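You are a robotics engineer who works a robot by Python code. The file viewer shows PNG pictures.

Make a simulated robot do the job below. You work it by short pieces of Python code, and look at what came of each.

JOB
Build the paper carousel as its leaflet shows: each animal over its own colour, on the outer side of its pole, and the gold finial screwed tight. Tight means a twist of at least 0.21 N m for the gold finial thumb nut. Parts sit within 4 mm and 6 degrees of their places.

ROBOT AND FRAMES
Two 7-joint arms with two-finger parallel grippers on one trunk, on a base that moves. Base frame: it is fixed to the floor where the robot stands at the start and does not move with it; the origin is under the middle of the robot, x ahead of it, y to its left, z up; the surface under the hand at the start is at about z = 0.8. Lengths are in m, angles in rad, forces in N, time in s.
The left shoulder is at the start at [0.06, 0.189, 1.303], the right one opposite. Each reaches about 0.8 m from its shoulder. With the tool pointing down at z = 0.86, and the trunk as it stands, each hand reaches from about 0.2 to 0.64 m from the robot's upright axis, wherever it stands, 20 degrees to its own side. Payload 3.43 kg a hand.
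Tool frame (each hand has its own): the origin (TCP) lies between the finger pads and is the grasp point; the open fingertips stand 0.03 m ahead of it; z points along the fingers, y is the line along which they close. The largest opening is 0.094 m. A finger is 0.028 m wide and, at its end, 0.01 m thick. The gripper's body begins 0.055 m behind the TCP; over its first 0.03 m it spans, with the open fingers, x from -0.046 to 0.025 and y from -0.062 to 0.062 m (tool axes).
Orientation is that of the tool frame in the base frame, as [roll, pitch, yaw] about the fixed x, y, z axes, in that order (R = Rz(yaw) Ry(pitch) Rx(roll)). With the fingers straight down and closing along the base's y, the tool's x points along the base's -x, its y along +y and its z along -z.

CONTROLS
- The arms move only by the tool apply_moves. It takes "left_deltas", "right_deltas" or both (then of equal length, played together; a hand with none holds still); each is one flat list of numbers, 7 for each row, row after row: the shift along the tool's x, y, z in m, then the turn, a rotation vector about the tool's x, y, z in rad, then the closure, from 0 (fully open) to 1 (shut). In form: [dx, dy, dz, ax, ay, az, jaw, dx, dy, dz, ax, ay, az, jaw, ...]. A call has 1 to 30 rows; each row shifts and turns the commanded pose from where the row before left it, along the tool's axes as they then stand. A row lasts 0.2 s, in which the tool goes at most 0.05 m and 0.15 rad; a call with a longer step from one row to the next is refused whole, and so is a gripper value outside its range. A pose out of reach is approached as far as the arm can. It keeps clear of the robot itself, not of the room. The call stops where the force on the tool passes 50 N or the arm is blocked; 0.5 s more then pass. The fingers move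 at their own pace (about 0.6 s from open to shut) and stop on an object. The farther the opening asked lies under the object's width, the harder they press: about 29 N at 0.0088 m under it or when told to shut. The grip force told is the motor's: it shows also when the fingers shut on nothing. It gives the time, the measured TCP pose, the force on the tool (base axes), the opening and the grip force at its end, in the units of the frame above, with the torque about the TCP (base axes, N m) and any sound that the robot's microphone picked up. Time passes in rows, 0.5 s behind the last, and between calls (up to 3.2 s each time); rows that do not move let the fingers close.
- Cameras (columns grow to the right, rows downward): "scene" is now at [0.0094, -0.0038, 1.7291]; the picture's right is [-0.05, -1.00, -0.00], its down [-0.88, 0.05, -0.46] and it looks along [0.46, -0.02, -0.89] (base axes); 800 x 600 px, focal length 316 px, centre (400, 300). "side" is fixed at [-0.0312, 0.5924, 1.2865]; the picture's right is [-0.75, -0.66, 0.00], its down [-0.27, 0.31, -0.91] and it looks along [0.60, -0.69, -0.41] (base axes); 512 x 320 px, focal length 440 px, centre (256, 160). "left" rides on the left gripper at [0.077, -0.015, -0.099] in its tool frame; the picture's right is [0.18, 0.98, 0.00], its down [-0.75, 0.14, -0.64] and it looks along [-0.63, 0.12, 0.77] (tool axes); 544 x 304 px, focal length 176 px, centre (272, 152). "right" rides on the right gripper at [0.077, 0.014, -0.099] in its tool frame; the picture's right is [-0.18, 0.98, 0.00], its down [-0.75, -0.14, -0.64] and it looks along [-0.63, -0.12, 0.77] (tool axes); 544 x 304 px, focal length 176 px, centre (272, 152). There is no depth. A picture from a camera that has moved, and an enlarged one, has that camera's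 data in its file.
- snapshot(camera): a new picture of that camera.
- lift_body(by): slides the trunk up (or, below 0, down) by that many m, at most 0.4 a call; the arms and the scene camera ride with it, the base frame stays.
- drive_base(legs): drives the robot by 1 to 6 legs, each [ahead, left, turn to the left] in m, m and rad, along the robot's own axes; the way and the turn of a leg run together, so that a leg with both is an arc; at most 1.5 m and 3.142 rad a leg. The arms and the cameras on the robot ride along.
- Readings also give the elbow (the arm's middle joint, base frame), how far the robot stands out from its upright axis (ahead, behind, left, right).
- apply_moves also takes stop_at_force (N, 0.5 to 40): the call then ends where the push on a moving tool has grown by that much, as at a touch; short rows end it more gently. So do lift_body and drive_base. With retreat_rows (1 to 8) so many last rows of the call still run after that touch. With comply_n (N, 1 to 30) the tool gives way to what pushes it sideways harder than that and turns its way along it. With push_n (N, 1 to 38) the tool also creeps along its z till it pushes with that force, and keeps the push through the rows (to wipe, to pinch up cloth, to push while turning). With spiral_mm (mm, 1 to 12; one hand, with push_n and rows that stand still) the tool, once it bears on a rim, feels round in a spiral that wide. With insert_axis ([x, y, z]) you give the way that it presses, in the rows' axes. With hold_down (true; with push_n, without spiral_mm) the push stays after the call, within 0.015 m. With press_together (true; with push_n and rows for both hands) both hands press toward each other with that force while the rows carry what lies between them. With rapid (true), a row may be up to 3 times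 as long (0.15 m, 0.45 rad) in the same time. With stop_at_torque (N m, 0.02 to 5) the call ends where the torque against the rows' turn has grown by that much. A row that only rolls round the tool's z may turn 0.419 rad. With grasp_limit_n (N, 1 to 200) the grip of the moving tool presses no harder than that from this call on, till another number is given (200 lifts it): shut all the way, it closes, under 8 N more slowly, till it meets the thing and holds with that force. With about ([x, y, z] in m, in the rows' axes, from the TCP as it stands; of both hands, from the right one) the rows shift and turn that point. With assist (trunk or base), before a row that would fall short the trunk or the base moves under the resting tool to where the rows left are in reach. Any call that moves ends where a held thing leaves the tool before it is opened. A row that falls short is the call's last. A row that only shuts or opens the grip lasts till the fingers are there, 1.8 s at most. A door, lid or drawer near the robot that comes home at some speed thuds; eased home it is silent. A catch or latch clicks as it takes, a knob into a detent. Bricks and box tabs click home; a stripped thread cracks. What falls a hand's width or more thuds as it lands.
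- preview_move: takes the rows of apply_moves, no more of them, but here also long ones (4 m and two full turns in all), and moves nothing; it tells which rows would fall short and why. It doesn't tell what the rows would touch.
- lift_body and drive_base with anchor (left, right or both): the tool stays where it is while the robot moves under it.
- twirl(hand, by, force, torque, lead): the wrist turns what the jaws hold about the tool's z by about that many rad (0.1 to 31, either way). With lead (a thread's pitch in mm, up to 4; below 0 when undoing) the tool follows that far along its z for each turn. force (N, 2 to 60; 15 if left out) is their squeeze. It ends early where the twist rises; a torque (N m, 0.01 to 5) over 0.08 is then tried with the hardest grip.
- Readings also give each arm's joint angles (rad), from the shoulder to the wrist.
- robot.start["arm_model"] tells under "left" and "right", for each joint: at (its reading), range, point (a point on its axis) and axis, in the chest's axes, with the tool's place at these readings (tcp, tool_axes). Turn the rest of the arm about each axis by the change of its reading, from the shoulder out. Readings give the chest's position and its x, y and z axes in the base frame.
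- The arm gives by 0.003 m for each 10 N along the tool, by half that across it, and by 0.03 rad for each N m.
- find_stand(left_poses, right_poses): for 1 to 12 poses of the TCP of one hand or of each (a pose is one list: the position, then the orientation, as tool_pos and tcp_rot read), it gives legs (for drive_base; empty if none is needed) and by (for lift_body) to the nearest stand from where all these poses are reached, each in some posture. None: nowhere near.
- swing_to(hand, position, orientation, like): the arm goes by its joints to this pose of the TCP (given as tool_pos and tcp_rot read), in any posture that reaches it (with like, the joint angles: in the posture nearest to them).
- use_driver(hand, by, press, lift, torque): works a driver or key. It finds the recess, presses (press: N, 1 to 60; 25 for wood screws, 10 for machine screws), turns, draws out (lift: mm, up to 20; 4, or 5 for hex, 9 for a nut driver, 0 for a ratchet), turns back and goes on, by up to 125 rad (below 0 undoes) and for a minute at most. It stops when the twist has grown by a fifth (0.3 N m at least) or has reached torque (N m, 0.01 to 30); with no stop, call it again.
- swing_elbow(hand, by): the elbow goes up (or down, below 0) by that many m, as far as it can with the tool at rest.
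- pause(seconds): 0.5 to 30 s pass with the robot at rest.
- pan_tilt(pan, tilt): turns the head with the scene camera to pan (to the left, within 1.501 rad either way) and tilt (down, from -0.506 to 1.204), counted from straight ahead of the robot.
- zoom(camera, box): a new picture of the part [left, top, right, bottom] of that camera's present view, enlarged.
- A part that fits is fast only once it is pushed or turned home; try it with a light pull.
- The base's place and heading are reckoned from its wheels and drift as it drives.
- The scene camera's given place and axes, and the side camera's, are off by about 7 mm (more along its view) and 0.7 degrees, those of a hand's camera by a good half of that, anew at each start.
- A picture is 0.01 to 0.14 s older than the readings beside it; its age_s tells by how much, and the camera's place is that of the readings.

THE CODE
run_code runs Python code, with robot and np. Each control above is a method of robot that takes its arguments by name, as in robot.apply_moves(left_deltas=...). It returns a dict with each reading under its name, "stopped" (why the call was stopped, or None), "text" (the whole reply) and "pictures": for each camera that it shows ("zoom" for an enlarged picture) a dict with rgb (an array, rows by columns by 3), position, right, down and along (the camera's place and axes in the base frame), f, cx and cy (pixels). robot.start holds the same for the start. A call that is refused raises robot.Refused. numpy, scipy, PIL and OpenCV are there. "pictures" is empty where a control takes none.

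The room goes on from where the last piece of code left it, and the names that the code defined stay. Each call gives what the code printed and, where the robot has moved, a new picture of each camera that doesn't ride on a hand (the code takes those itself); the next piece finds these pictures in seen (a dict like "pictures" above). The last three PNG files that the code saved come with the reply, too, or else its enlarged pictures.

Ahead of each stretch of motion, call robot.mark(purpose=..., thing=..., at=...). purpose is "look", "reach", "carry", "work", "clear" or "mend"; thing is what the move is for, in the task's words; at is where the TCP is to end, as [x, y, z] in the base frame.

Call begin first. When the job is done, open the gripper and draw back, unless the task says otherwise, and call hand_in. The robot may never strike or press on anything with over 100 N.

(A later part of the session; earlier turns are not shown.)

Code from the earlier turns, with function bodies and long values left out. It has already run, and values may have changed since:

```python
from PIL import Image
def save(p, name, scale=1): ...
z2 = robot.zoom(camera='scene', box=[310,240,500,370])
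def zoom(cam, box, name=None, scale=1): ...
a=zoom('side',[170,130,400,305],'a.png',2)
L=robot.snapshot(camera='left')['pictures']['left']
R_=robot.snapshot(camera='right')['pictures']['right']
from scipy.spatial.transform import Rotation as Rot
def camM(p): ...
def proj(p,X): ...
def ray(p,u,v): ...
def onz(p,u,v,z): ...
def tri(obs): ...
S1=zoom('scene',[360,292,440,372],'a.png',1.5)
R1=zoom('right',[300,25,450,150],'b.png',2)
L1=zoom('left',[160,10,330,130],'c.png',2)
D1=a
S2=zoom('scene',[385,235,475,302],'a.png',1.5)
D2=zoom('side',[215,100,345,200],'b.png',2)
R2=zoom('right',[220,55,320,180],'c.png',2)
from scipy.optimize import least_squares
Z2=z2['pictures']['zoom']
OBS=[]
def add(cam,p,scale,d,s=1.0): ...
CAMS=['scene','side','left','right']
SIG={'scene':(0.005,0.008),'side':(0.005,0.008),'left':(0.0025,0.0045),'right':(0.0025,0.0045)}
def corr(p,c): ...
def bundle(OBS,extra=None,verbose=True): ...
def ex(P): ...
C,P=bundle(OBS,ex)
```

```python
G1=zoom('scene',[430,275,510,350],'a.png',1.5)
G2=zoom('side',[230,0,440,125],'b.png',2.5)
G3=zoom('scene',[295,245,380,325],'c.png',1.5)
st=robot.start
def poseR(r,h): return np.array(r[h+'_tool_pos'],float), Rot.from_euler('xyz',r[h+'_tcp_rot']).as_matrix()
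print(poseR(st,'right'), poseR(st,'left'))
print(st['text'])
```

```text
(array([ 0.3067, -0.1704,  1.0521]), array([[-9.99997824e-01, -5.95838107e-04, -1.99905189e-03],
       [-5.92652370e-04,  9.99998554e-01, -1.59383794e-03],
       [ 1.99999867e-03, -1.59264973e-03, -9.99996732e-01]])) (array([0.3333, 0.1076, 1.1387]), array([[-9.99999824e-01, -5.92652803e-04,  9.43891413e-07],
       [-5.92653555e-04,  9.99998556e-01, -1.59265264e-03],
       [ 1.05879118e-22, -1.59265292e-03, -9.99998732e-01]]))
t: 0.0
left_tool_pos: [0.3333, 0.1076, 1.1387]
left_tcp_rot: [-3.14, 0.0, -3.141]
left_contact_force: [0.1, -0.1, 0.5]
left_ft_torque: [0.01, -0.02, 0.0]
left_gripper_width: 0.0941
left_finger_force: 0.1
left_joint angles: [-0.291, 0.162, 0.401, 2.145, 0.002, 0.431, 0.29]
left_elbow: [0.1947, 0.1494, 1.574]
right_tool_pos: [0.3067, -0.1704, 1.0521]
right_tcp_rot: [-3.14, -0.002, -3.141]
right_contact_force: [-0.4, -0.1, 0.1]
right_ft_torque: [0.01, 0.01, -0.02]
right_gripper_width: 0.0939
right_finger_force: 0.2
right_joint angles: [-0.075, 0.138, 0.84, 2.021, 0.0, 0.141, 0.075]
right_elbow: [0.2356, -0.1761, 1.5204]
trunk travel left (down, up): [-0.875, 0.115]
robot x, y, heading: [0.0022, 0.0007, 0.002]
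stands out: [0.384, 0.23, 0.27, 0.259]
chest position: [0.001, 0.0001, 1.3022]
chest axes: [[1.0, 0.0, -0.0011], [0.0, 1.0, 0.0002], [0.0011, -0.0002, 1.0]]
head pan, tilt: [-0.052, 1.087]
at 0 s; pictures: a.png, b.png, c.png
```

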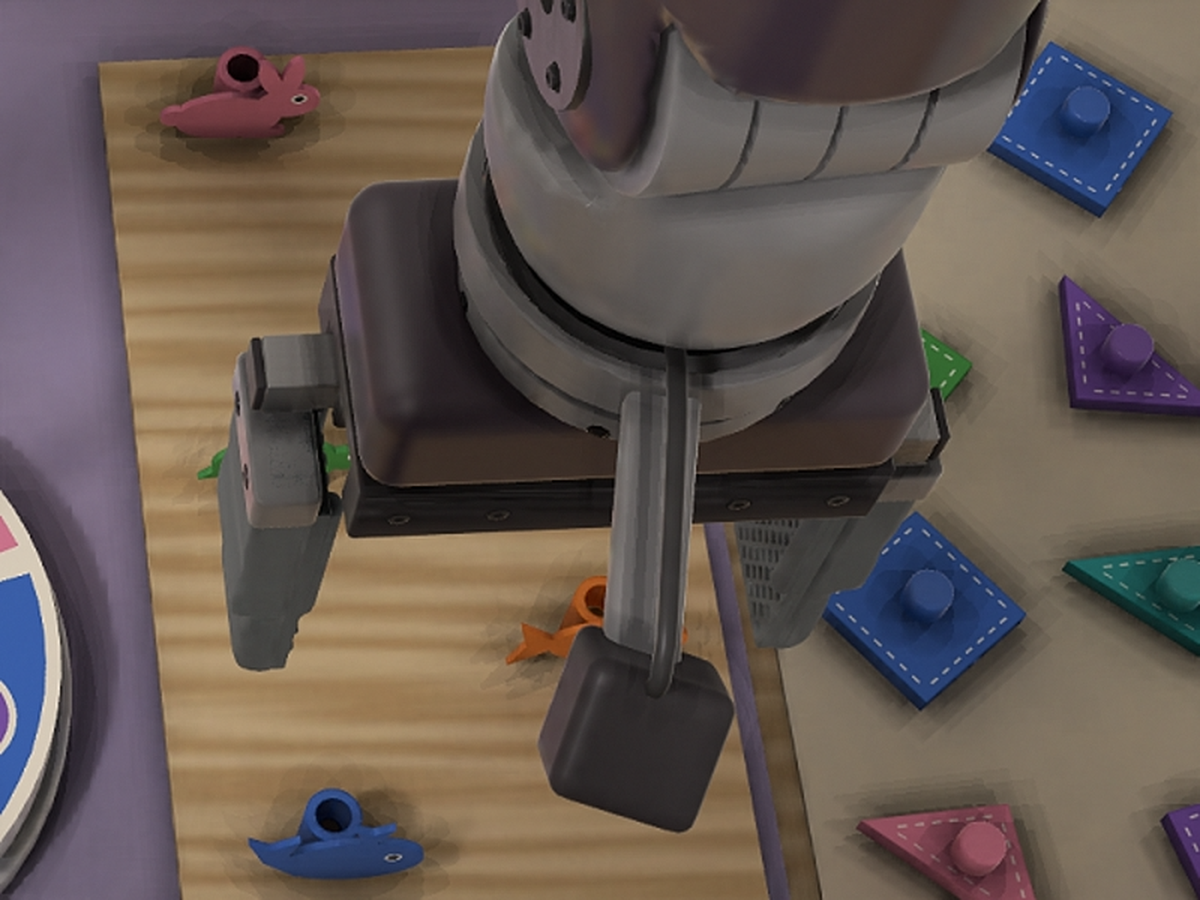

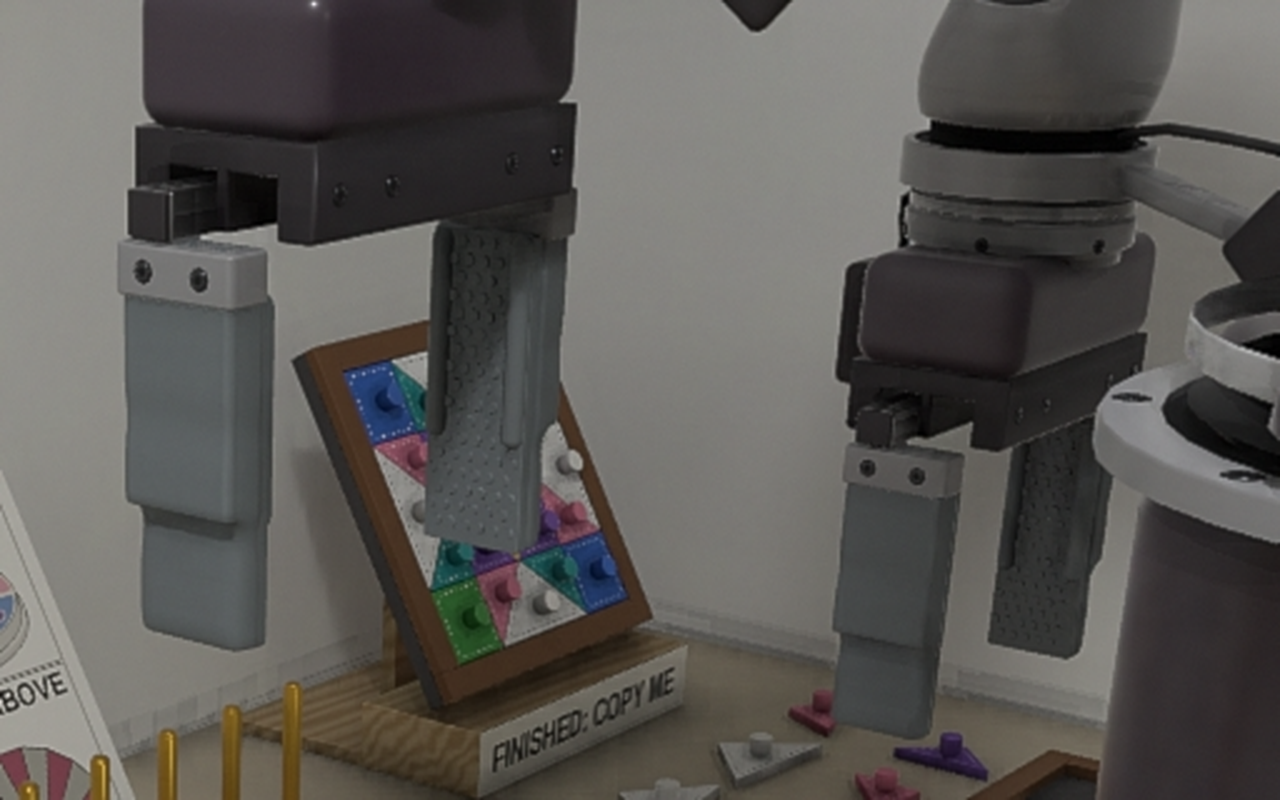

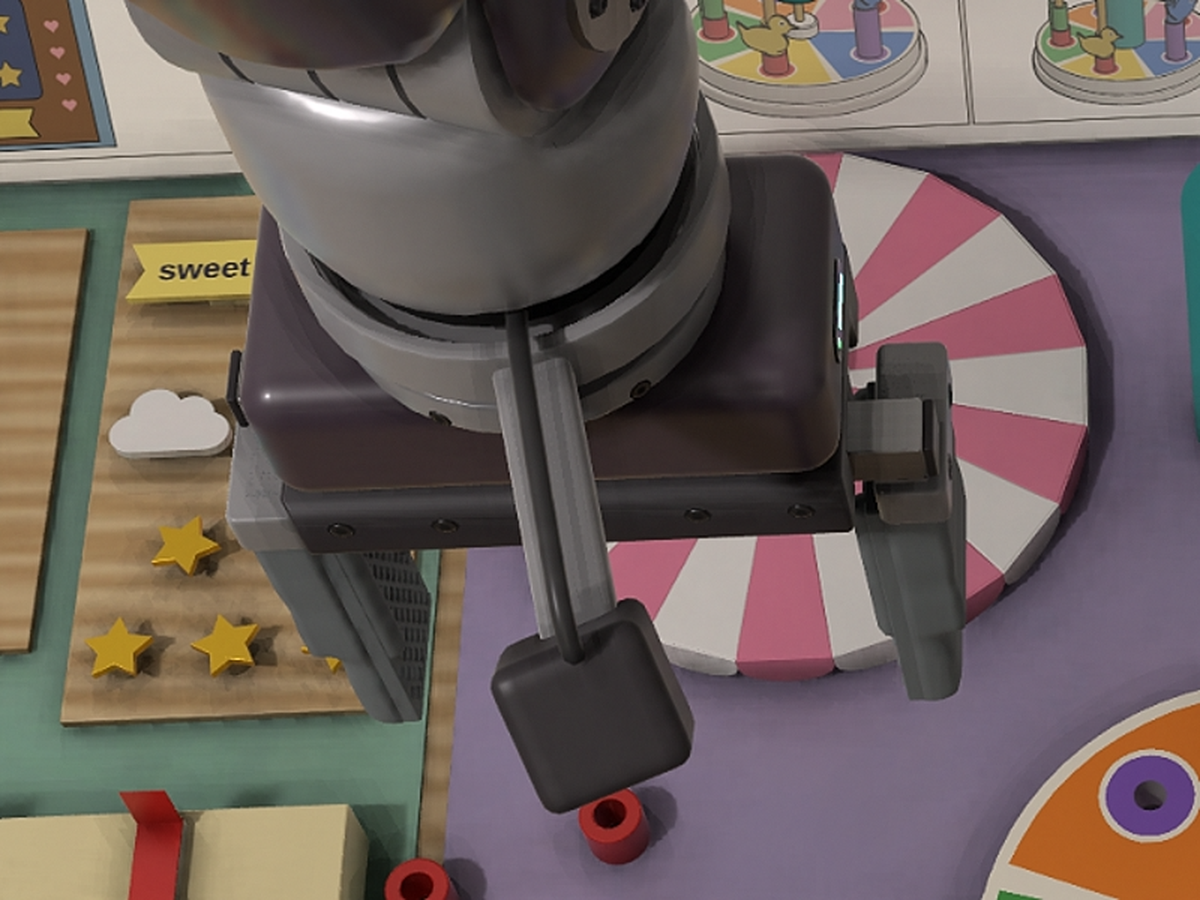

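```python
def toolpt(p,u,v,r,h,zt,cam):
    q=corr(p,C[cam]); t,Rm=poseR(r,h)
    o=Rm.T@(q['position']-t); d=Rm.T@ray(q,u,v); return o+d*(zt-o[2])/d[2]
for uv in [(312,553),(853,530),(282,487),(850,470)]: print('L',np.round(toolpt(G3,uv[0]/1.5,uv[1]/1.5,st,'left',-0.055 if uv[1]>500 else -0.077,'scene'),4))
for uv in [(349,537),(864,516)]: print('R',np.round(toolpt(G1,uv[0]/1.5,uv[1]/1.5,st,'right',-0.055,'scene'),4))
for uv in [(925,699),(397,722)]: print('Ltip',np.round(toolpt(G3,uv[0]/1.5,uv[1]/1.5,st,'left',0.03,'scene'),4))
for uv in [(260,669),(778,648)]: print('Rtip',np.round(toolpt(G1,uv[0]/1.5,uv[1]/1.5,st,'right',0.03,'scene'),4))
# triangulate left rail corners
s=corr(G3,C['scene']); d=corr(G2,C['side']); t,Rm=poseR(st,'left')
for (a1,a2) in [((312,553),(314,244)),((282,487),(316,143)),((850,470),(576,104)),((341,529),(340,194)),((800,511),(557,154))]:
    X,res=tri([(s,a1[0]/1.5,a1[1]/1.5),(d,a2[0]/2.5,a2[1]/2.5)]); print(np.round(Rm.T@(X-t),4),np.round(res,4))
def Rdown(yaw):  # yaw = heading of tool +y minus 90deg ; yaw=0 -> closing along base y, camera toward robot
    return Rot.from_euler('z',yaw).as_matrix()@np.diag([-1.,1.,-1.])
def eul(Rm): return list(Rot.from_matrix(Rm).as_euler('xyz'))
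for yw in (0,np.pi/2,-np.pi/2):
    r=robot.find_stand(right_poses=[[0.637,-0.252,0.93]+eul(Rdown(yw)),[0.637,-0.093,0.93]+eul(Rdown(yw)),[0.323,-0.009,0.93]+eul(Rdown(yw)),[0.366,0.047,0.93]+eul(Rdown(yw))])
    print(yw,r['text'])
```

```text
L [ 0.0194  0.0489 -0.055 ]
L [ 0.0194 -0.0454 -0.055 ]
L [ 0.0189  0.0484 -0.077 ]
L [ 0.0203 -0.0475 -0.077 ]
R [ 0.0217  0.0491 -0.055 ]
R [ 0.022  -0.0445 -0.055 ]
Ltip [ 0.0099 -0.0491  0.03  ]
Ltip [0.01   0.0547 0.03  ]
Rtip [0.0119 0.0551 0.03  ]
Rtip [ 0.0123 -0.0499  0.03  ]
[ 0.0208  0.0481 -0.0571] [0.0002 0.0002]
[ 0.0197  0.0478 -0.077 ] [0.0009 0.0009]
[ 0.0195 -0.0474 -0.0757] [0. 0.]
[ 0.0214  0.0408 -0.0661] [0.0002 0.0002]
[ 0.0215 -0.0377 -0.0661] [0. 0.]
0 legs: [[0.075, 0.0, 0.0], [0.0, 0.0, 0.262]]
by: -0.2
1.5707963267948966 legs: [[0.075, 0.0, 0.0], [0.0, 0.0, 0.262]]
by: -0.1
-1.5707963267948966 legs: [[0.075, 0.0, 0.0], [0.0, 0.0, 0.262]]
by: -0.1
at 0 s; pictures: scene, side
```

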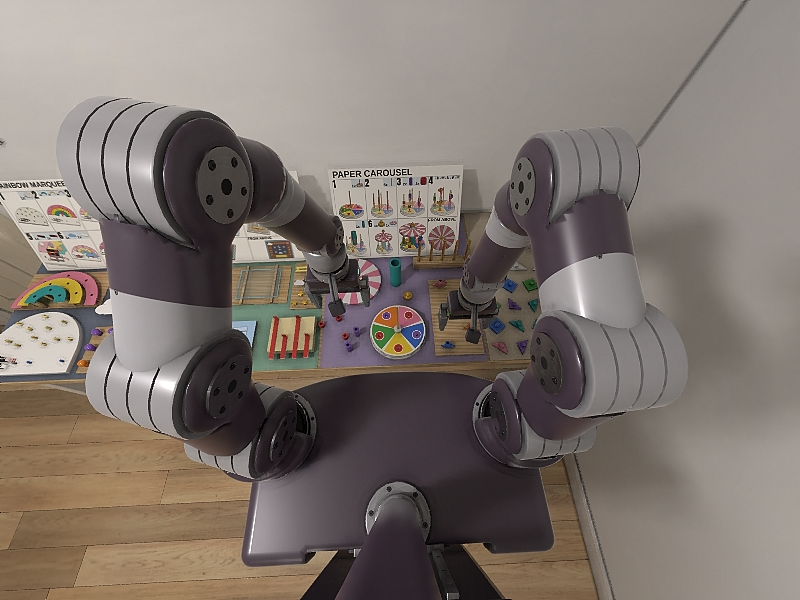

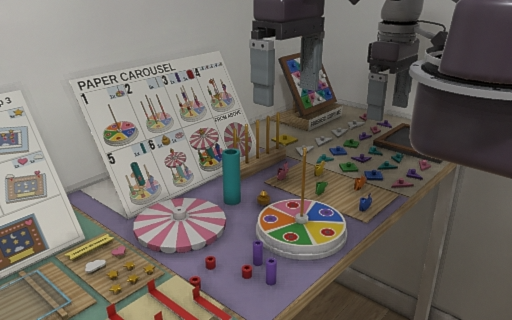

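```python
def rowto(p0,R0,p1,R1,j):
    return list(R0.T@(np.array(p1)-p0))+list(Rot.from_matrix(R0.T@R1).as_rotvec())+[j]
def prev(h,poses,r=None,j=0.5):
    p0,R0=poseR(r or st,h); rows=[]
    for p,Rm in poses:
        rows+=rowto(p0,R0,p,Rm,j); p0,R0=np.array(p,float),Rm
    return robot.preview_move(**{h+'_deltas':[float(x) for x in rows]})
for dx,dz in [(0,0),(0,0.15),(0.04,0.08),(0.06,0.0),(0.06,0.08),(0.08,0.0)]:
    sh=np.array([-dx,0,dz])
    poses=[(np.array([0.637,-0.093,0.99])+sh,Rdown(0)),(np.array([0.637,-0.093,0.93])+sh,Rdown(0)),(np.array([0.637,-0.252,0.93])+sh,Rdown(0)),(np.array([0.323,-0.009,1.0])+sh,Rdown(0)),(np.array([0.323,-0.009,0.89])+sh,Rdown(0)),(np.array([0.366,0.047,0.89])+sh,Rdown(0))]
    r=prev('right',poses); print(dx,dz,r['text'],'\n')
```

```text
0 0 right hand would fall short: row 1, 2, 3, 6 (row 1: joint 6 at its end (1 is at the shoulder); short by 0.021 m and 0.0 rad; no clear posture reaches the last pose from here; it does with the base 0.071 m ahead and 0.071 to the left; it does with the tool turned by [0.0, 0.262, 0.0] rad about the base axes; with assist the robot looks for a place from which the rows are in reach) 

0 0.15 right hand would fall short: row 1, 2, 3, 6 (row 1: joint 6 at its end (1 is at the shoulder); short by 0.06 m and 0.0 rad; no clear posture reaches the last pose from here; it does with the base 0.071 m ahead and 0.071 to the left; it does with the tool turned by [0.0, 0.262, 0.0] rad about the base axes; with assist the robot looks for a place from which the rows are in reach) 

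0.04 0.08 right hand would fall short: row 6 (row 6: the arm would meet the other arm; short by 0.045 m and 0.0 rad; no clear posture reaches the last pose from here; it does with the base 0.071 m ahead and 0.071 to the left; it does with the tool turned by [0.262, 0.0, 0.0] rad about the base axes; with assist the robot looks for a place from which the rows are in reach) 

0.06 0.0 right hand would fall short: row 6 (row 6: the arm would meet the other arm; short by 0.025 m and 0.0 rad; no clear posture reaches the last pose from here; it does with the base 0.1 m ahead and 0.0 to the left; it does with the tool turned by [0.192, 0.192, 0.0] rad about the base axes; with assist the robot looks for a place from which the rows are in reach) 

0.06 0.08 right hand would fall short: row 4, 5, 6 (row 4: the arm would meet the robot's body; short by 0.004 m and 0.0 rad; no clear posture reaches the last pose from here; it does with the base 0.1 m ahead and 0.0 to the left; it does with the tool turned by [0.262, 0.0, 0.0] rad about the base axes; with assist the robot looks for a place from which the rows are in reach) 

0.08 0.0 right hand would fall short: row 4, 6 (row 4: the arm would meet the robot's body; short by 0.022 m and 0.0 rad; the last pose is in reach with the trunk moved by -0.25 m; with assist the robot looks for a place from which the rows are in reach)
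at 0 s; pictures: scene, side
```

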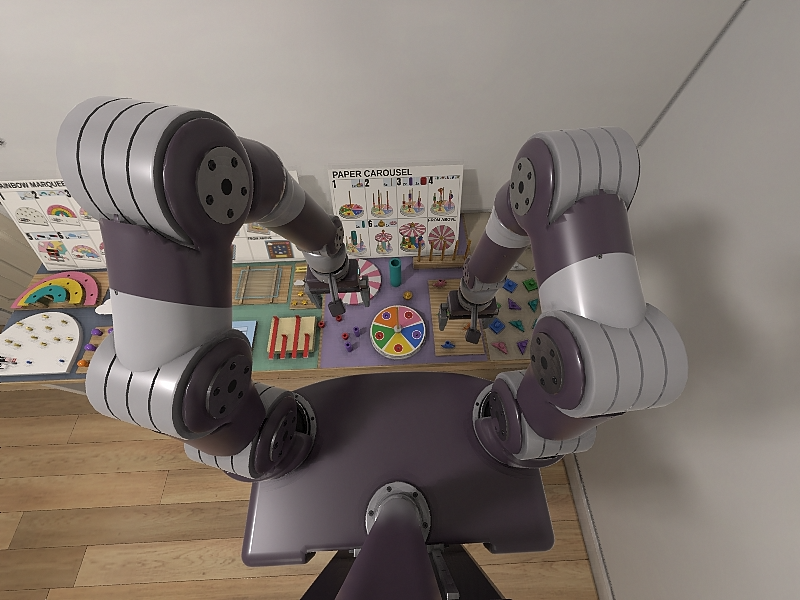

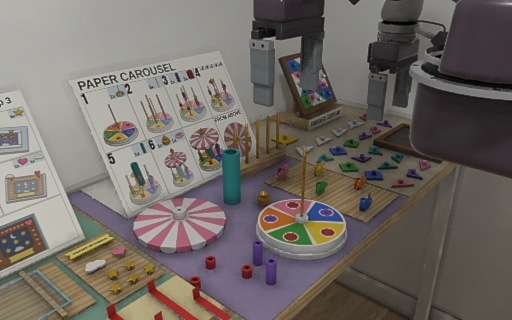

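```python
AM=st['arm_model']
def fk(h,q):
    m=AM[h]; Rr=np.eye(3); t=np.zeros(3)
    for i in range(7):
        Ri=Rot.from_rotvec(np.array(m['axis'][i])*(q[i]-m['at'][i])).as_matrix(); pt=np.array(m['point'][i])
        t=t+Rr@(pt-Ri@pt); Rr=Rr@Ri
    return Rr@np.array(m['tcp'])+t, Rr@np.array(m['tool_axes']).T
def ik(h,p,Rm,chest,q0=None):
    m=AM[h]; lo,hi=np.array(m['range']).T; q0=np.array(m['at']) if q0 is None else np.array(q0)
    def f(q):
        a,b=fk(h,q); return np.r_[(a+chest-p)*100,Rot.from_matrix(b.T@Rm).as_rotvec()*30,0.02*(q-q0)]
    s=least_squares(f,np.clip(q0,lo+1e-3,hi-1e-3),bounds=(lo,hi)); return s.x,np.linalg.norm(s.fun[:6])/100
for dx in (0.04,0.05):
  chest=np.array([0.001+dx,0,1.302])
  for h,p,yw in [('right',[0.637,-0.093,0.925],0),('right',[0.637,-0.252,0.925],0),('right',[0.637,-0.093,1.0],0),('right',[0.323,-0.009,0.93],0),('right',[0.366,0.047,0.93],0),('right',[0.33,-0.158,0.84],np.pi/2),('right',[0.33,-0.158,0.84],-np.pi/2),('left',[0.577,0.13,0.86],0),('left',[0.569,-0.01,0.93],0),('left',[0.364,-0.067,0.89],0)]:
    q,e=ik(h,np.array(p),Rdown(yw),chest); print(dx,h,p,round(yw,2),np.round(q,2),round(e,4))
for dx,dz in [(0.04,0),(0.05,0)]:
  sh=np.array([-dx,0,dz])
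  for yw in (0,1.57,-1.57):
    poses=[(np.array([0.637,-0.093,0.99])+sh,Rdown(0)),(np.array([0.637,-0.093,0.92])+sh,Rdown(0)),(np.array([0.637,-0.252,0.92])+sh,Rdown(0)),(np.array([0.323,-0.009,1.03])+sh,Rdown(yw)),(np.array([0.323,-0.009,0.88])+sh,Rdown(yw)),(np.array([0.33,-0.158,0.84])+sh,Rdown(yw))]
    r=prev('right',poses); print(dx,dz,yw,r['text'],'\n')
```

```text
0.04 right [0.637, -0.093, 0.925] 0 [-0.18  1.5   0.09  0.69  0.    0.87  0.18] 0.0
0.04 right [0.637, -0.252, 0.925] 0 [ 0.12  1.46  0.12  0.72  0.    0.84 -0.12] 0.0
0.04 right [0.637, -0.093, 1.0] 0 [-0.18  1.24  0.17  0.83  0.    0.9   0.18] 0.0
0.04 right [0.323, -0.009, 0.93] 0 [-0.68  0.67  0.81  1.69 -0.03 -0.03  0.7 ] 0.0
0.04 right [0.366, 0.047, 0.93] 0 [-0.72  0.77  0.72  1.46  0.    0.19  0.72] 0.0
0.04 right [0.33, -0.158, 0.84] 1.57 [-0.13  0.91  0.99  1.48 -0.   -0.24 -1.44] 0.0
0.04 right [0.33, -0.158, 0.84] -1.57 [-0.13  0.91  0.99  1.49 -0.   -0.24  1.7 ] 0.0
0.04 left [0.577, 0.13, 0.86] 0 [-0.12  1.46  0.14  1.02 -0.    0.52  0.12] 0.0
0.04 left [0.569, -0.01, 0.93] 0 [-0.4   1.33  0.11  1.04  0.    0.66  0.4 ] 0.0
0.04 left [0.364, -0.067, 0.89] 0 [-0.77  1.05  0.45  1.51  0.    0.13  0.77] 0.0
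0.05 right [0.637, -0.093, 0.925] 0 [-0.18  1.43  0.15  0.76  0.    0.81  0.18] 0.0
0.05 right [0.637, -0.252, 0.925] 0 [ 0.12  1.39  0.17  0.79  0.    0.79 -0.12] 0.0
0.05 right [0.637, -0.093, 1.0] 0 [-0.18  1.18  0.22  0.89  0.    0.86  0.18] 0.0
0.05 right [0.323, -0.009, 0.93] 0 [-0.7   0.64  0.86  1.68 -0.02 -0.04  0.72] 0.0
0.05 right [0.366, 0.047, 0.93] 0 [-0.74  0.75  0.74  1.48  0.01  0.17  0.74] 0.0
0.05 right [0.33, -0.158, 0.84] 1.57 [-0.14  0.9   1.02  1.5  -0.   -0.27 -1.43] 0.0
0.05 right [0.33, -0.158, 0.84] -1.57 [-0.14  0.9   1.02  1.5  -0.   -0.27  1.71] 0.0
0.05 left [0.577, 0.13, 0.86] 0 [-0.13  1.42  0.17  1.07 -0.    0.48  0.13] 0.0
0.05 left [0.569, -0.01, 0.93] 0 [-0.41  1.29  0.14  1.09  0.    0.62  0.41] 0.0
0.05 left [0.364, -0.067, 0.89] 0 [-0.79  1.03  0.47  1.53  0.01  0.11  0.78] 0.0
0.04 0 0 every row is in reach 

0.04 0 1.57 every row is in reach 

0.04 0 -1.57 every row is in reach 

0.05 0 0 every row is in reach 

0.05 0 1.57 every row is in reach 

0.05 0 -1.57 every row is in reach
at 0 s; pictures: scene, side
```

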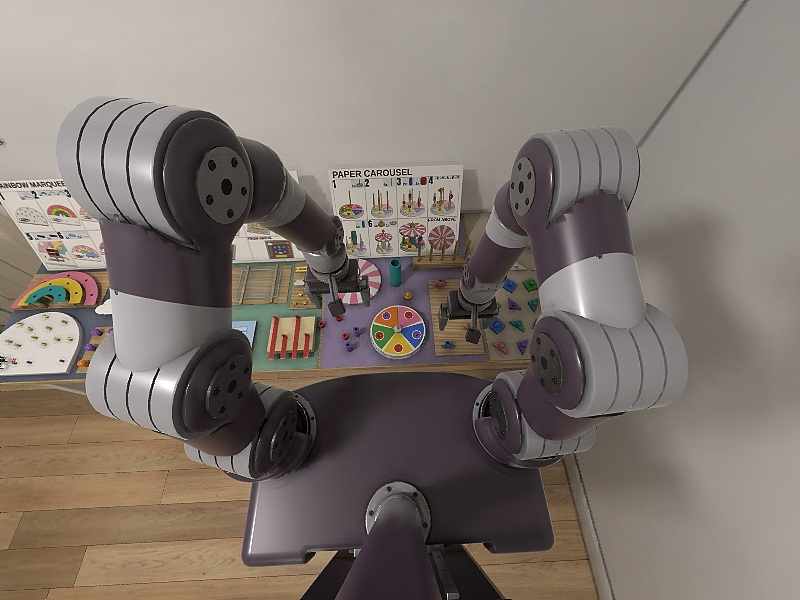

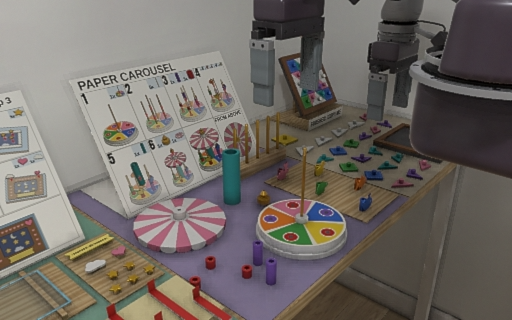

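```python
def crop_at(cam,X,half_m,base=None):
    b=base or robot.snapshot(camera=cam)['pictures'][cam]
    q=corr(b,C[cam]); uv=proj(q,X)[0]; dist=(np.array(X)-q['position'])@q['along']
    hp=half_m*b['f']/dist; H,W=b['rgb'].shape[:2]; hw=hp*W/H
    l=min(max(uv[0]-hw,0),W-2*hw); t=min(max(uv[1]-hp,0),H-2*hp)
    return zoom(cam,[float(l),float(t),float(l+2*hw),float(t+2*hp)])
def sheet(pics,name,cols=2,w=600):
    ims=[Image.fromarray(np.asarray(p['rgb'] if isinstance(p,dict) else p).astype(np.uint8)) for p in pics]
    ims=[i.resize((w,int(i.height*w/i.width)),Image.LANCZOS) for i in ims]
    h=max(i.height for i in ims); rows=(len(ims)+cols-1)//cols
    S=Image.new('RGB',(w*cols,h*rows))
    for k,i in enumerate(ims): S.paste(i,((k%cols)*w,(k//cols)*h))
    S.save(name)
AN=['ap','ay','ag','ao','ab']
sideA={k:crop_at('side',P[k]-[0,0,0.006],0.035) for k in AN}
rightA={k:crop_at('right',P[k]-[0,0,0.006],0.035) for k in AN}
sheet(list(sideA.values())+[crop_at('side',P['fin']-[0,0,0.012],0.035)],'a.png')
sheet(list(rightA.values()),'b.png')
```

```text
at 0 s; pictures: a.png, b.png
```

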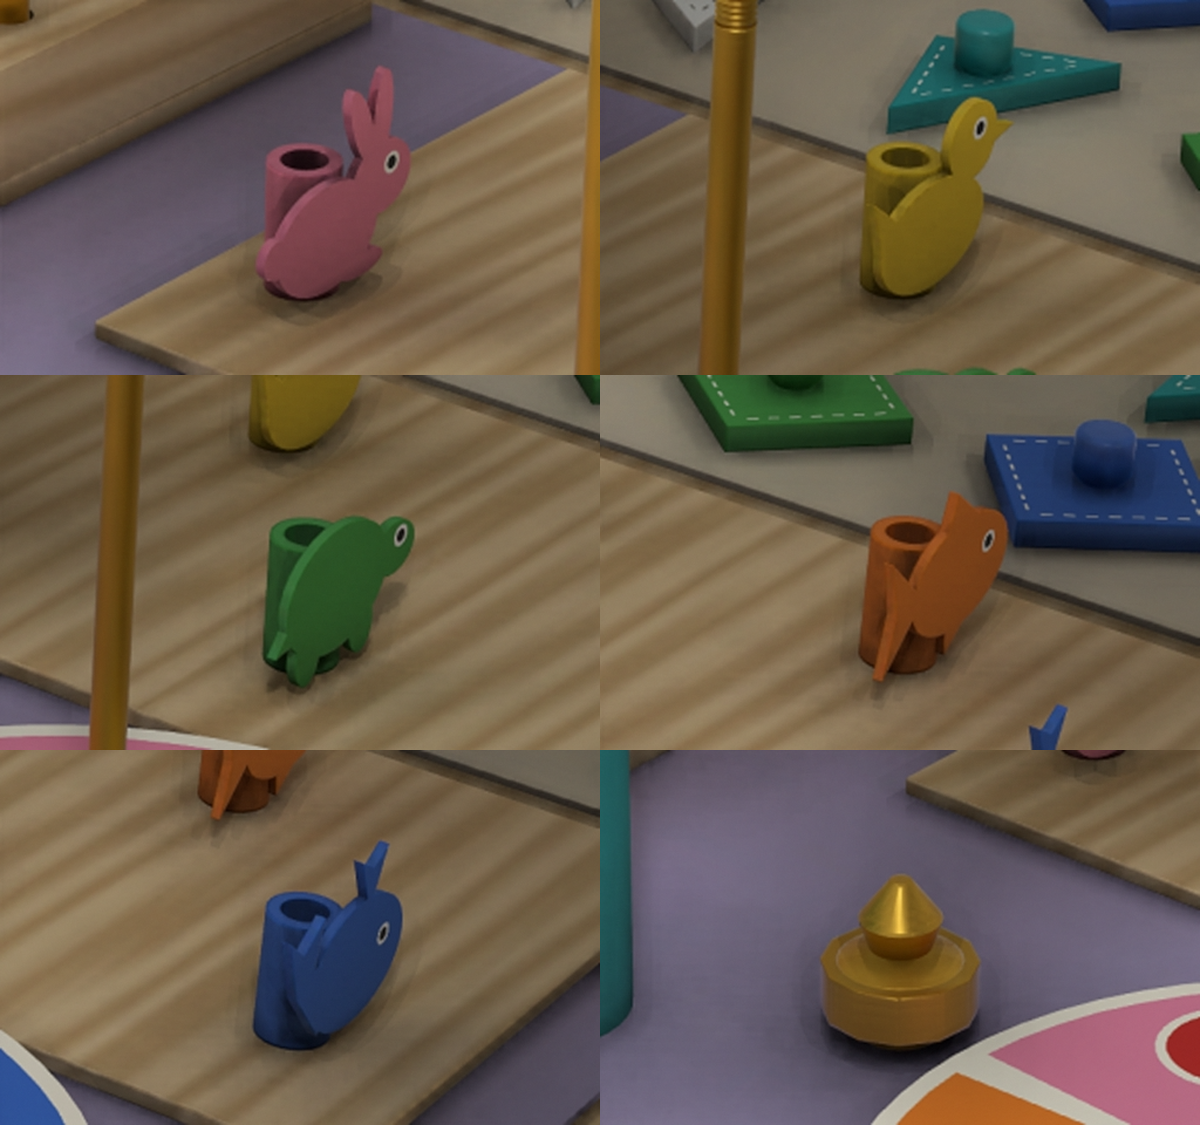

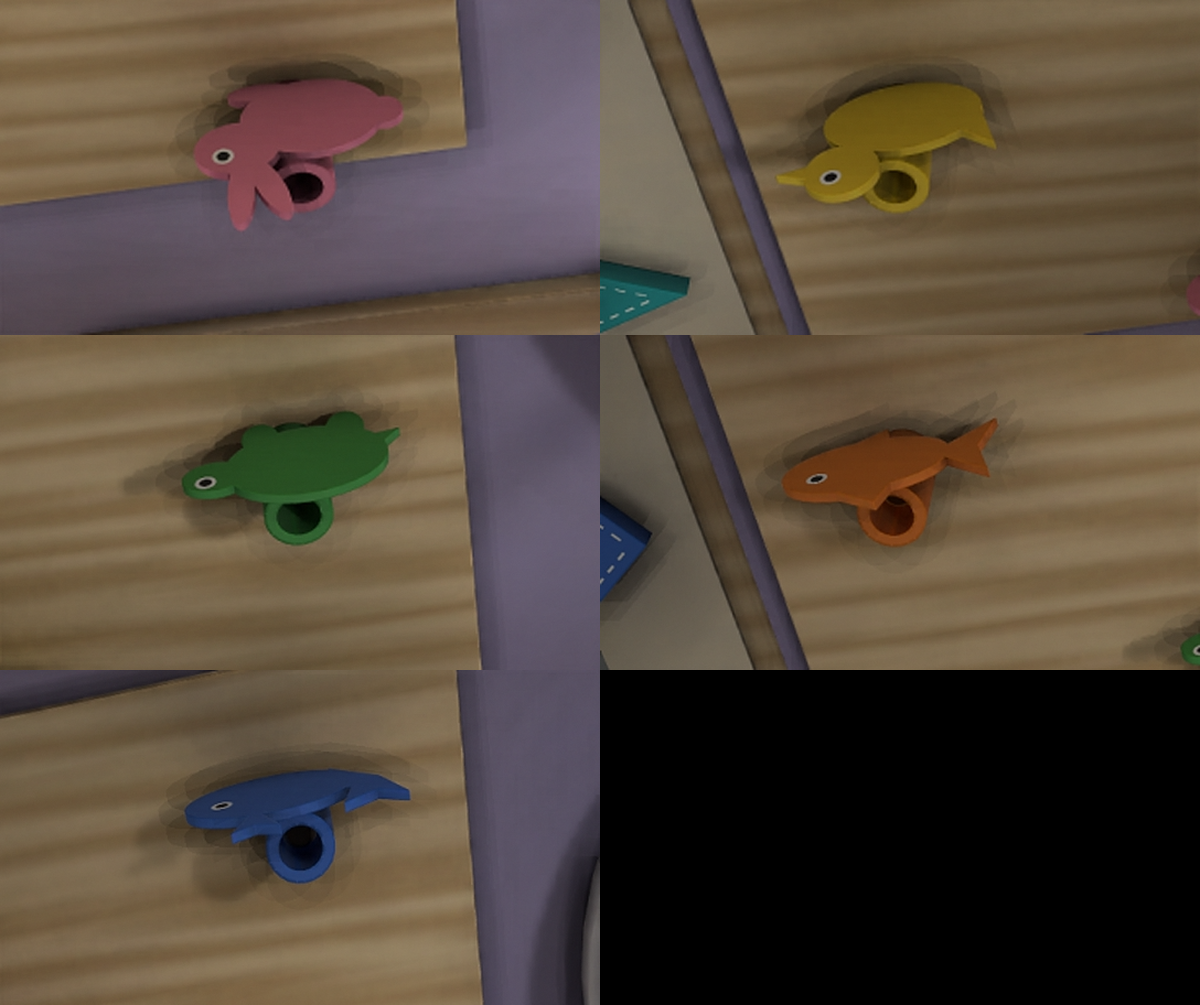

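```python
def show(r):
    keys=['t','stopped','left_tool_pos','left_tcp_rot','left_contact_force','left_ft_torque','left_gripper_width','left_finger_force','right_tool_pos','right_tcp_rot','right_contact_force','right_ft_torque','right_gripper_width','right_finger_force','chest position','robot x, y, heading']
    for k in keys:
        if k in r: print(k,':',r[k])
    known=set(st.keys())
    for k in r:
        if k not in known: print('   +',k,':',r[k])
robot.mark(purpose='reach',thing='poles',at=[0.352,-0.170,1.052])
cur=robot.drive_base(legs=[[0.045,0,0]])
print(cur['text'])
```

```text
t: 1.5
left_tool_pos: [0.3834, 0.1074, 1.1379]
left_tcp_rot: [-3.141, -0.004, -3.142]
left_contact_force: [0.1, -0.5, -0.3]
left_ft_torque: [-0.02, 0.04, -0.03]
left_gripper_width: 0.0941
left_finger_force: 0.0
left_joint angles: [-0.291, 0.164, 0.401, 2.143, 0.002, 0.435, 0.29]
left_elbow: [0.2404, 0.1479, 1.5763]
right_tool_pos: [0.3539, -0.1713, 1.0516]
right_tcp_rot: [-3.139, -0.004, -3.141]
right_contact_force: [0.2, -0.6, 0.1]
right_ft_torque: [0.0, 0.03, 0.0]
right_gripper_width: 0.0939
right_finger_force: 0.0
right_joint angles: [-0.073, 0.14, 0.84, 2.021, 0.002, 0.143, 0.072]
right_elbow: [0.2776, -0.1739, 1.5191]
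trunk travel left (down, up): [-0.875, 0.115]
robot x, y, heading: [0.0419, 0.0009, -0.002]
stands out: [0.388, 0.246, 0.27, 0.259]
chest position: [0.0497, -0.0002, 1.3022]
chest axes: [[1.0, -0.0005, -0.0037], [0.0005, 1.0, 0.0002], [0.0037, -0.0002, 1.0]]
head pan, tilt: [-0.052, 1.087]
at 1 s; pictures: scene, side
```

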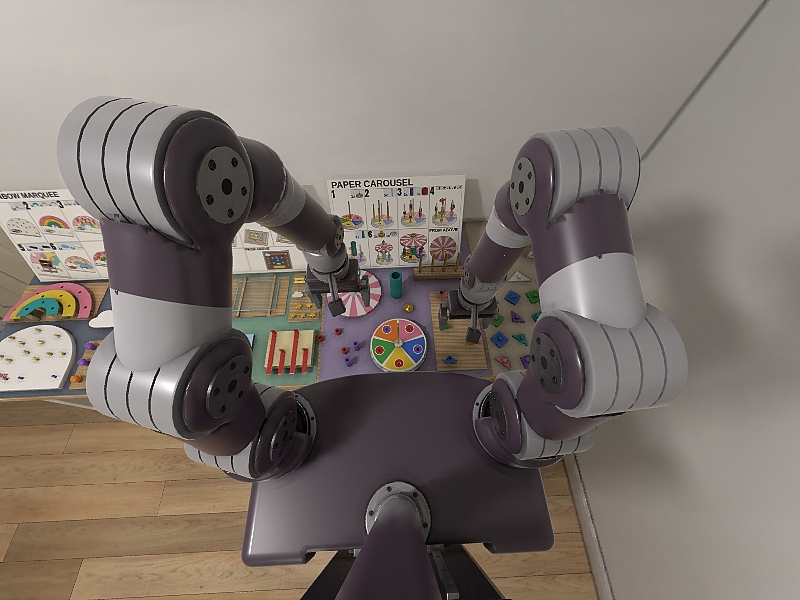

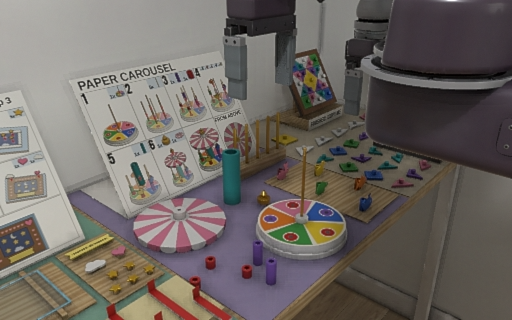

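```python
from scipy.ndimage import map_coordinates, gaussian_filter1d, gaussian_filter
from scipy.spatial.transform import Slerp
JAW={'left':0.0,'right':0.0}
def jaw_for(w): return float(np.clip(1-w/0.094,0,1))
def sample_path(p0,R0,j0,wps,vmax=0.042,wmax=0.135,round_m=0.03):
    """wps: list of (pos,R,jaw). returns dense arrays and a cost coordinate"""
    pts=[(np.array(p0,float),R0,j0)]+[(np.array(p,float),Rm,j) for p,Rm,j in wps]
    Ps=[pts[0][0]];Qs=[np.zeros(3)];Js=[j0]; acc=np.zeros(3)
    for (a,Ra,ja),(b,Rb,jb) in zip(pts[:-1],pts[1:]):
        rv=Rot.from_matrix(Rb@Ra.T).as_rotvec()
        n=max(2,int(max(np.linalg.norm(b-a)/0.001,np.linalg.norm(rv)/0.0032)))
        for s in np.linspace(0,1,n+1)[1:]:
            Ps.append(a+(b-a)*s); Qs.append(acc+rv*s); Js.append(ja+(jb-ja)*s)
        acc=acc+rv
    A=np.c_[np.array(Ps),np.array(Qs),np.array(Js)]
    if len(wps)>1 and round_m>0:
        sg=round_m/0.001/2.5; pad=min(int(4*sg)+1,len(A)-1)
        B=np.r_[2*A[0]-A[pad:0:-1],A,2*A[-1]-A[-2:-pad-2:-1]]
        A=gaussian_filter1d(B,sg,axis=0,mode='nearest')[pad:-pad]
    A[0,:3]=pts[0][0]; A[-1,:3]=pts[-1][0]; A[-1,6]=pts[-1][2]
    d=np.maximum(np.linalg.norm(np.diff(A[:,:3],axis=0),axis=1)/vmax,np.linalg.norm(np.diff(A[:,3:6],axis=0),axis=1)/wmax)+1e-9
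    return A,np.r_[0,np.cumsum(d)],pts[-1][1]
def ease(n):
    v=np.ones(n)
    if n>=4: v[0]=0.5; v[-1]=0.4
    if n>=7: v[-2]=0.75
    return np.r_[0,np.cumsum(v)]/v.sum(),v.sum()
def plan(spec,n=None,nmin=1,**kw):
    D={}
    for h,wps in spec.items():
        p0,R0=poseR(cur,h); D[h]=(p0,R0)+sample_path(p0,R0,JAW[h],wps,**kw)
    need=max(d[3][-1] for d in D.values())
    if n is None:
        n=nmin
        while ease(n)[1]<need: n+=1
    S,_=ease(n); out={}
    for h,(p0,R0,A,c,Rend) in D.items():
        rows=[]; p,Rm=p0,R0
        for k,s in enumerate(S[1:]):
            a=np.array([np.interp(s*c[-1],c,A[:,i]) for i in range(7)])
            Rn=Rot.from_rotvec(a[3:6]).as_matrix()@R0 if k<n-1 else Rend
            rows.append(rowto(p,Rm,a[:3],Rn,float(np.clip(a[6],0,1)))); p,Rm=a[:3],Rn
        out[h]=rows
    return out
LOG=[]
def run(rows,hold=0,**kw):
    global cur
    args={}
    for h,rw in rows.items():
        rw=list(rw)+[[0]*6+[rw[-1][6]]]*hold
        args[h+'_deltas']=[float(x) for r_ in rw for x in r_]
    cur=robot.apply_moves(**args,**kw)
    for h,rw in rows.items(): JAW[h]=rw[-1][6]
    LOG.append({k:v for k,v in cur.items() if k!='pictures'})
    return cur
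def brief(h,r=None):
    r=r or cur
    print(h,'pos',r[h+'_tool_pos'],'rot',r[h+'_tcp_rot'],'F',r[h+'_contact_force'],'T',r[h+'_ft_torque'],'w',r[h+'_gripper_width'],'g',r[h+'_finger_force'],'stopped',r['stopped'])
    for k in r:
        if k not in st and k!='pictures': print('   +',k,':',r[k])
def go(spec,hold=0,n=None,nmin=1,vmax=0.042,wmax=0.135,round_m=0.03,**kw):
    rows=plan(spec,n=n,nmin=nmin,vmax=vmax,wmax=wmax,round_m=round_m)
    run(rows,hold=hold,**kw)
    for h in spec: brief(h)
def check(spec,**kw):
    rows=plan(spec,**kw); print(len(list(rows.values())[0]),'rows:',robot.preview_move(**{h+'_deltas':[float(x) for r_ in rw for x in r_] for h,rw in rows.items()})['text'])
# ---- vision helpers
def samp(p,uv,sig=0.8):
    key=('_f',sig)
    if key not in p: p[key]=gaussian_filter(np.asarray(p['rgb'],float),(sig,sig,0))
    im=p[key]; uv=np.asarray(uv); sh=uv.shape[:-1]; uv=uv.reshape(-1,2)-0.5
    return np.stack([map_coordinates(im[...,c],[uv[:,1],uv[:,0]],order=1,cval=np.nan) for c in range(3)],-1).reshape(sh+(3,))
def rect(q,cen,half,n=400):
    g=np.linspace(half,-half,n); X,Y=np.meshgrid(g,g,indexing='ij')
    pts=np.stack([cen[0]+X,cen[1]+Y,np.full_like(X,cen[2])],-1)
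    return np.nan_to_num(samp(q,proj(q,pts.reshape(-1,3)).reshape(n,n,2),0.3))
def fit_circle(q,cen,r0,win,score,iters=3,na=72,amask=None):
    """circle on a level plane; score(profile)->edge strength between samples"""
    cen=np.array(cen,float); ang=np.linspace(0,2*np.pi,na,endpoint=False); r=r0
    if amask is not None: ang=ang[amask(ang)]
    for it in range(iters):
        rr=np.linspace(r-win,r+win,61); dirs=np.c_[np.cos(ang),np.sin(ang),0*ang]
        pts=cen+dirs[:,None,:]*rr[None,:,None]
        pr=samp(q,proj(q,pts.reshape(-1,3)).reshape(len(ang),-1,2))
        sc=np.nan_to_num(score(pr)); sc=gaussian_filter1d(sc,1.0,axis=1); k=sc.argmax(1); w=sc.max(1)
        ok=w>0.4*np.percentile(w,75); rm=(rr[:-1]+rr[1:])/2
        E=cen[:2]+dirs[ok,:2]*rm[k[ok]][:,None]
        s=least_squares(lambda x:np.linalg.norm(E-x[:2],axis=1)-x[2],[cen[0],cen[1],r],loss='cauchy',f_scale=0.00015,x_scale=0.001)
        cen[:2]=s.x[:2]; r=s.x[2]; win=max(win*0.5,0.0007)
    inl=np.abs(s.fun)<0.0003
    return cen,r,inl.sum()/na
sc_white=lambda pr: np.diff(pr.min(-1),axis=1)
sc_any=lambda pr: np.linalg.norm(np.diff(pr,axis=1),axis=-1)
def ring(q,cen):
    best=None
    for dx in (0,-0.003,0.003):
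        for dy in (0,-0.003,0.003):
            try: res=fit_circle(q,np.array(cen)+[dx,dy,0],0.012,0.004,sc_white,iters=4)
            except Exception as e: continue
            if 0.011<res[1]<0.0135 and (best is None or res[2]>best[2]): best=res
            if best is not None and best[2]>0.8: return best
    return best
HOLES=['hg','hy','ho','hb','hp']
for cam in CAMS:
    b=robot.snapshot(camera=cam)['pictures'][cam]
    for k in HOLES:
        z=crop_at(cam,P[k],0.03,b); res=ring(corr(z,C[cam]),P[k])
        print(cam,k,None if res is None else (np.round((res[0]-P[k])[:2]*1000,2),round(res[1]*1000,2),round(res[2],2)))
save(z,'a.png')
```

```text
scene hg (array([-0.13, -0.25]), np.float64(12.5), np.float64(1.0))
scene hy (array([-0.08, -0.  ]), np.float64(12.53), np.float64(1.0))
scene ho (array([-0.19, -0.2 ]), np.float64(12.47), np.float64(1.0))
scene hb (array([-0.11, -0.23]), np.float64(12.51), np.float64(1.0))
scene hp (array([-0.28, -0.35]), np.float64(12.5), np.float64(1.0))
side hg (array([-0.5 ,  0.06]), np.float64(12.46), np.float64(1.0))
side hy (array([-0.37,  0.39]), np.float64(12.5), np.float64(1.0))
side ho (array([-0.52,  0.22]), np.float64(12.47), np.float64(1.0))
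side hb (array([-0.37,  0.22]), np.float64(12.47), np.float64(0.99))
side hp (array([-0.61,  0.12]), np.float64(12.47), np.float64(0.99))
left hg (array([-0.31, -0.54]), np.float64(12.42), np.float64(1.0))
left hy (array([-0.05, -0.13]), np.float64(12.47), np.float64(0.71))
left ho (array([-0.48, -0.3 ]), np.float64(12.41), np.float64(1.0))
left hb (array([-0.05, -0.05]), np.float64(12.43), np.float64(1.0))
left hp (array([-0.49, -0.15]), np.float64(12.39), np.float64(0.89))
right hg (array([-0.13, -1.2 ]), np.float64(12.53), np.float64(1.0))
right hy (array([-0.11, -1.05]), np.float64(12.52), np.float64(1.0))
right ho (array([-0.16, -1.05]), np.float64(12.52), np.float64(1.0))
right hb (array([-0.3 , -1.25]), np.float64(12.46), np.float64(1.0))
right hp (array([-0.38, -1.24]), np.float64(12.54), np.float64(0.72))
at 1 s; pictures: a.png
```

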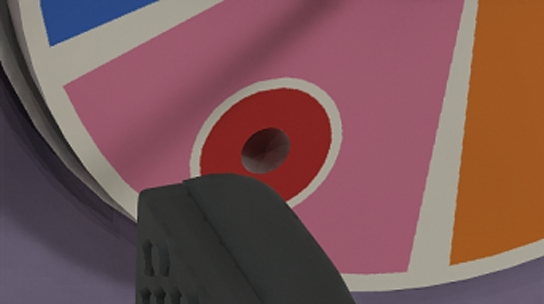

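```python
spec={'right':[([0.60,-0.10,1.01],Rdown(0),jaw_for(0.035)),([0.637,-0.0926,0.978],Rdown(0),jaw_for(0.030))],
      'left':[([0.43,0.275,1.04],Rdown(0),jaw_for(0.06))]}
check(spec)
robot.mark(purpose='reach',thing='first pole',at=[0.637,-0.0926,0.926])
go(spec)
print(cur['chest position'],cur['right_joint angles'])
Hh=robot.snapshot(camera='right')['pictures']['right']; save(Hh,'a.png',2)
z=crop_at('right',P['t0']-[0,0,0.02],0.05,Hh); save(z,'b.png',2)
z_=crop_at('side',P['t0']+[0,0,0.01],0.05); save(z_,'c.png',2)
```

```text
9 rows: every row is in reach
right pos [0.6335, -0.0908, 0.9784] rot [-3.141, -0.002, 3.141] F [-0.3, -0.2, 0.4] T [0.03, 0.01, -0.04] w 0.0295 g 0.1 stopped None
   + left joints allow a turn about the tool's z of : [2.618, -3.142]
   + right joints allow a turn about the tool's z of : [2.793, -3.142]
left pos [0.4249, 0.2734, 1.0403] rot [-3.135, 0.001, 3.141] F [0.4, 0.2, 0.3] T [-0.02, 0.05, -0.04] w 0.0597 g 0.1 stopped None
   + left joints allow a turn about the tool's z of : [2.618, -3.142]
   + right joints allow a turn about the tool's z of : [2.793, -3.142]
[0.0467, 0.0006, 1.301] [-0.182, 1.206, 0.281, 0.805, 0.0, 0.848, 0.182]
at 5 s; pictures: scene, side, a.png, b.png, c.png
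```

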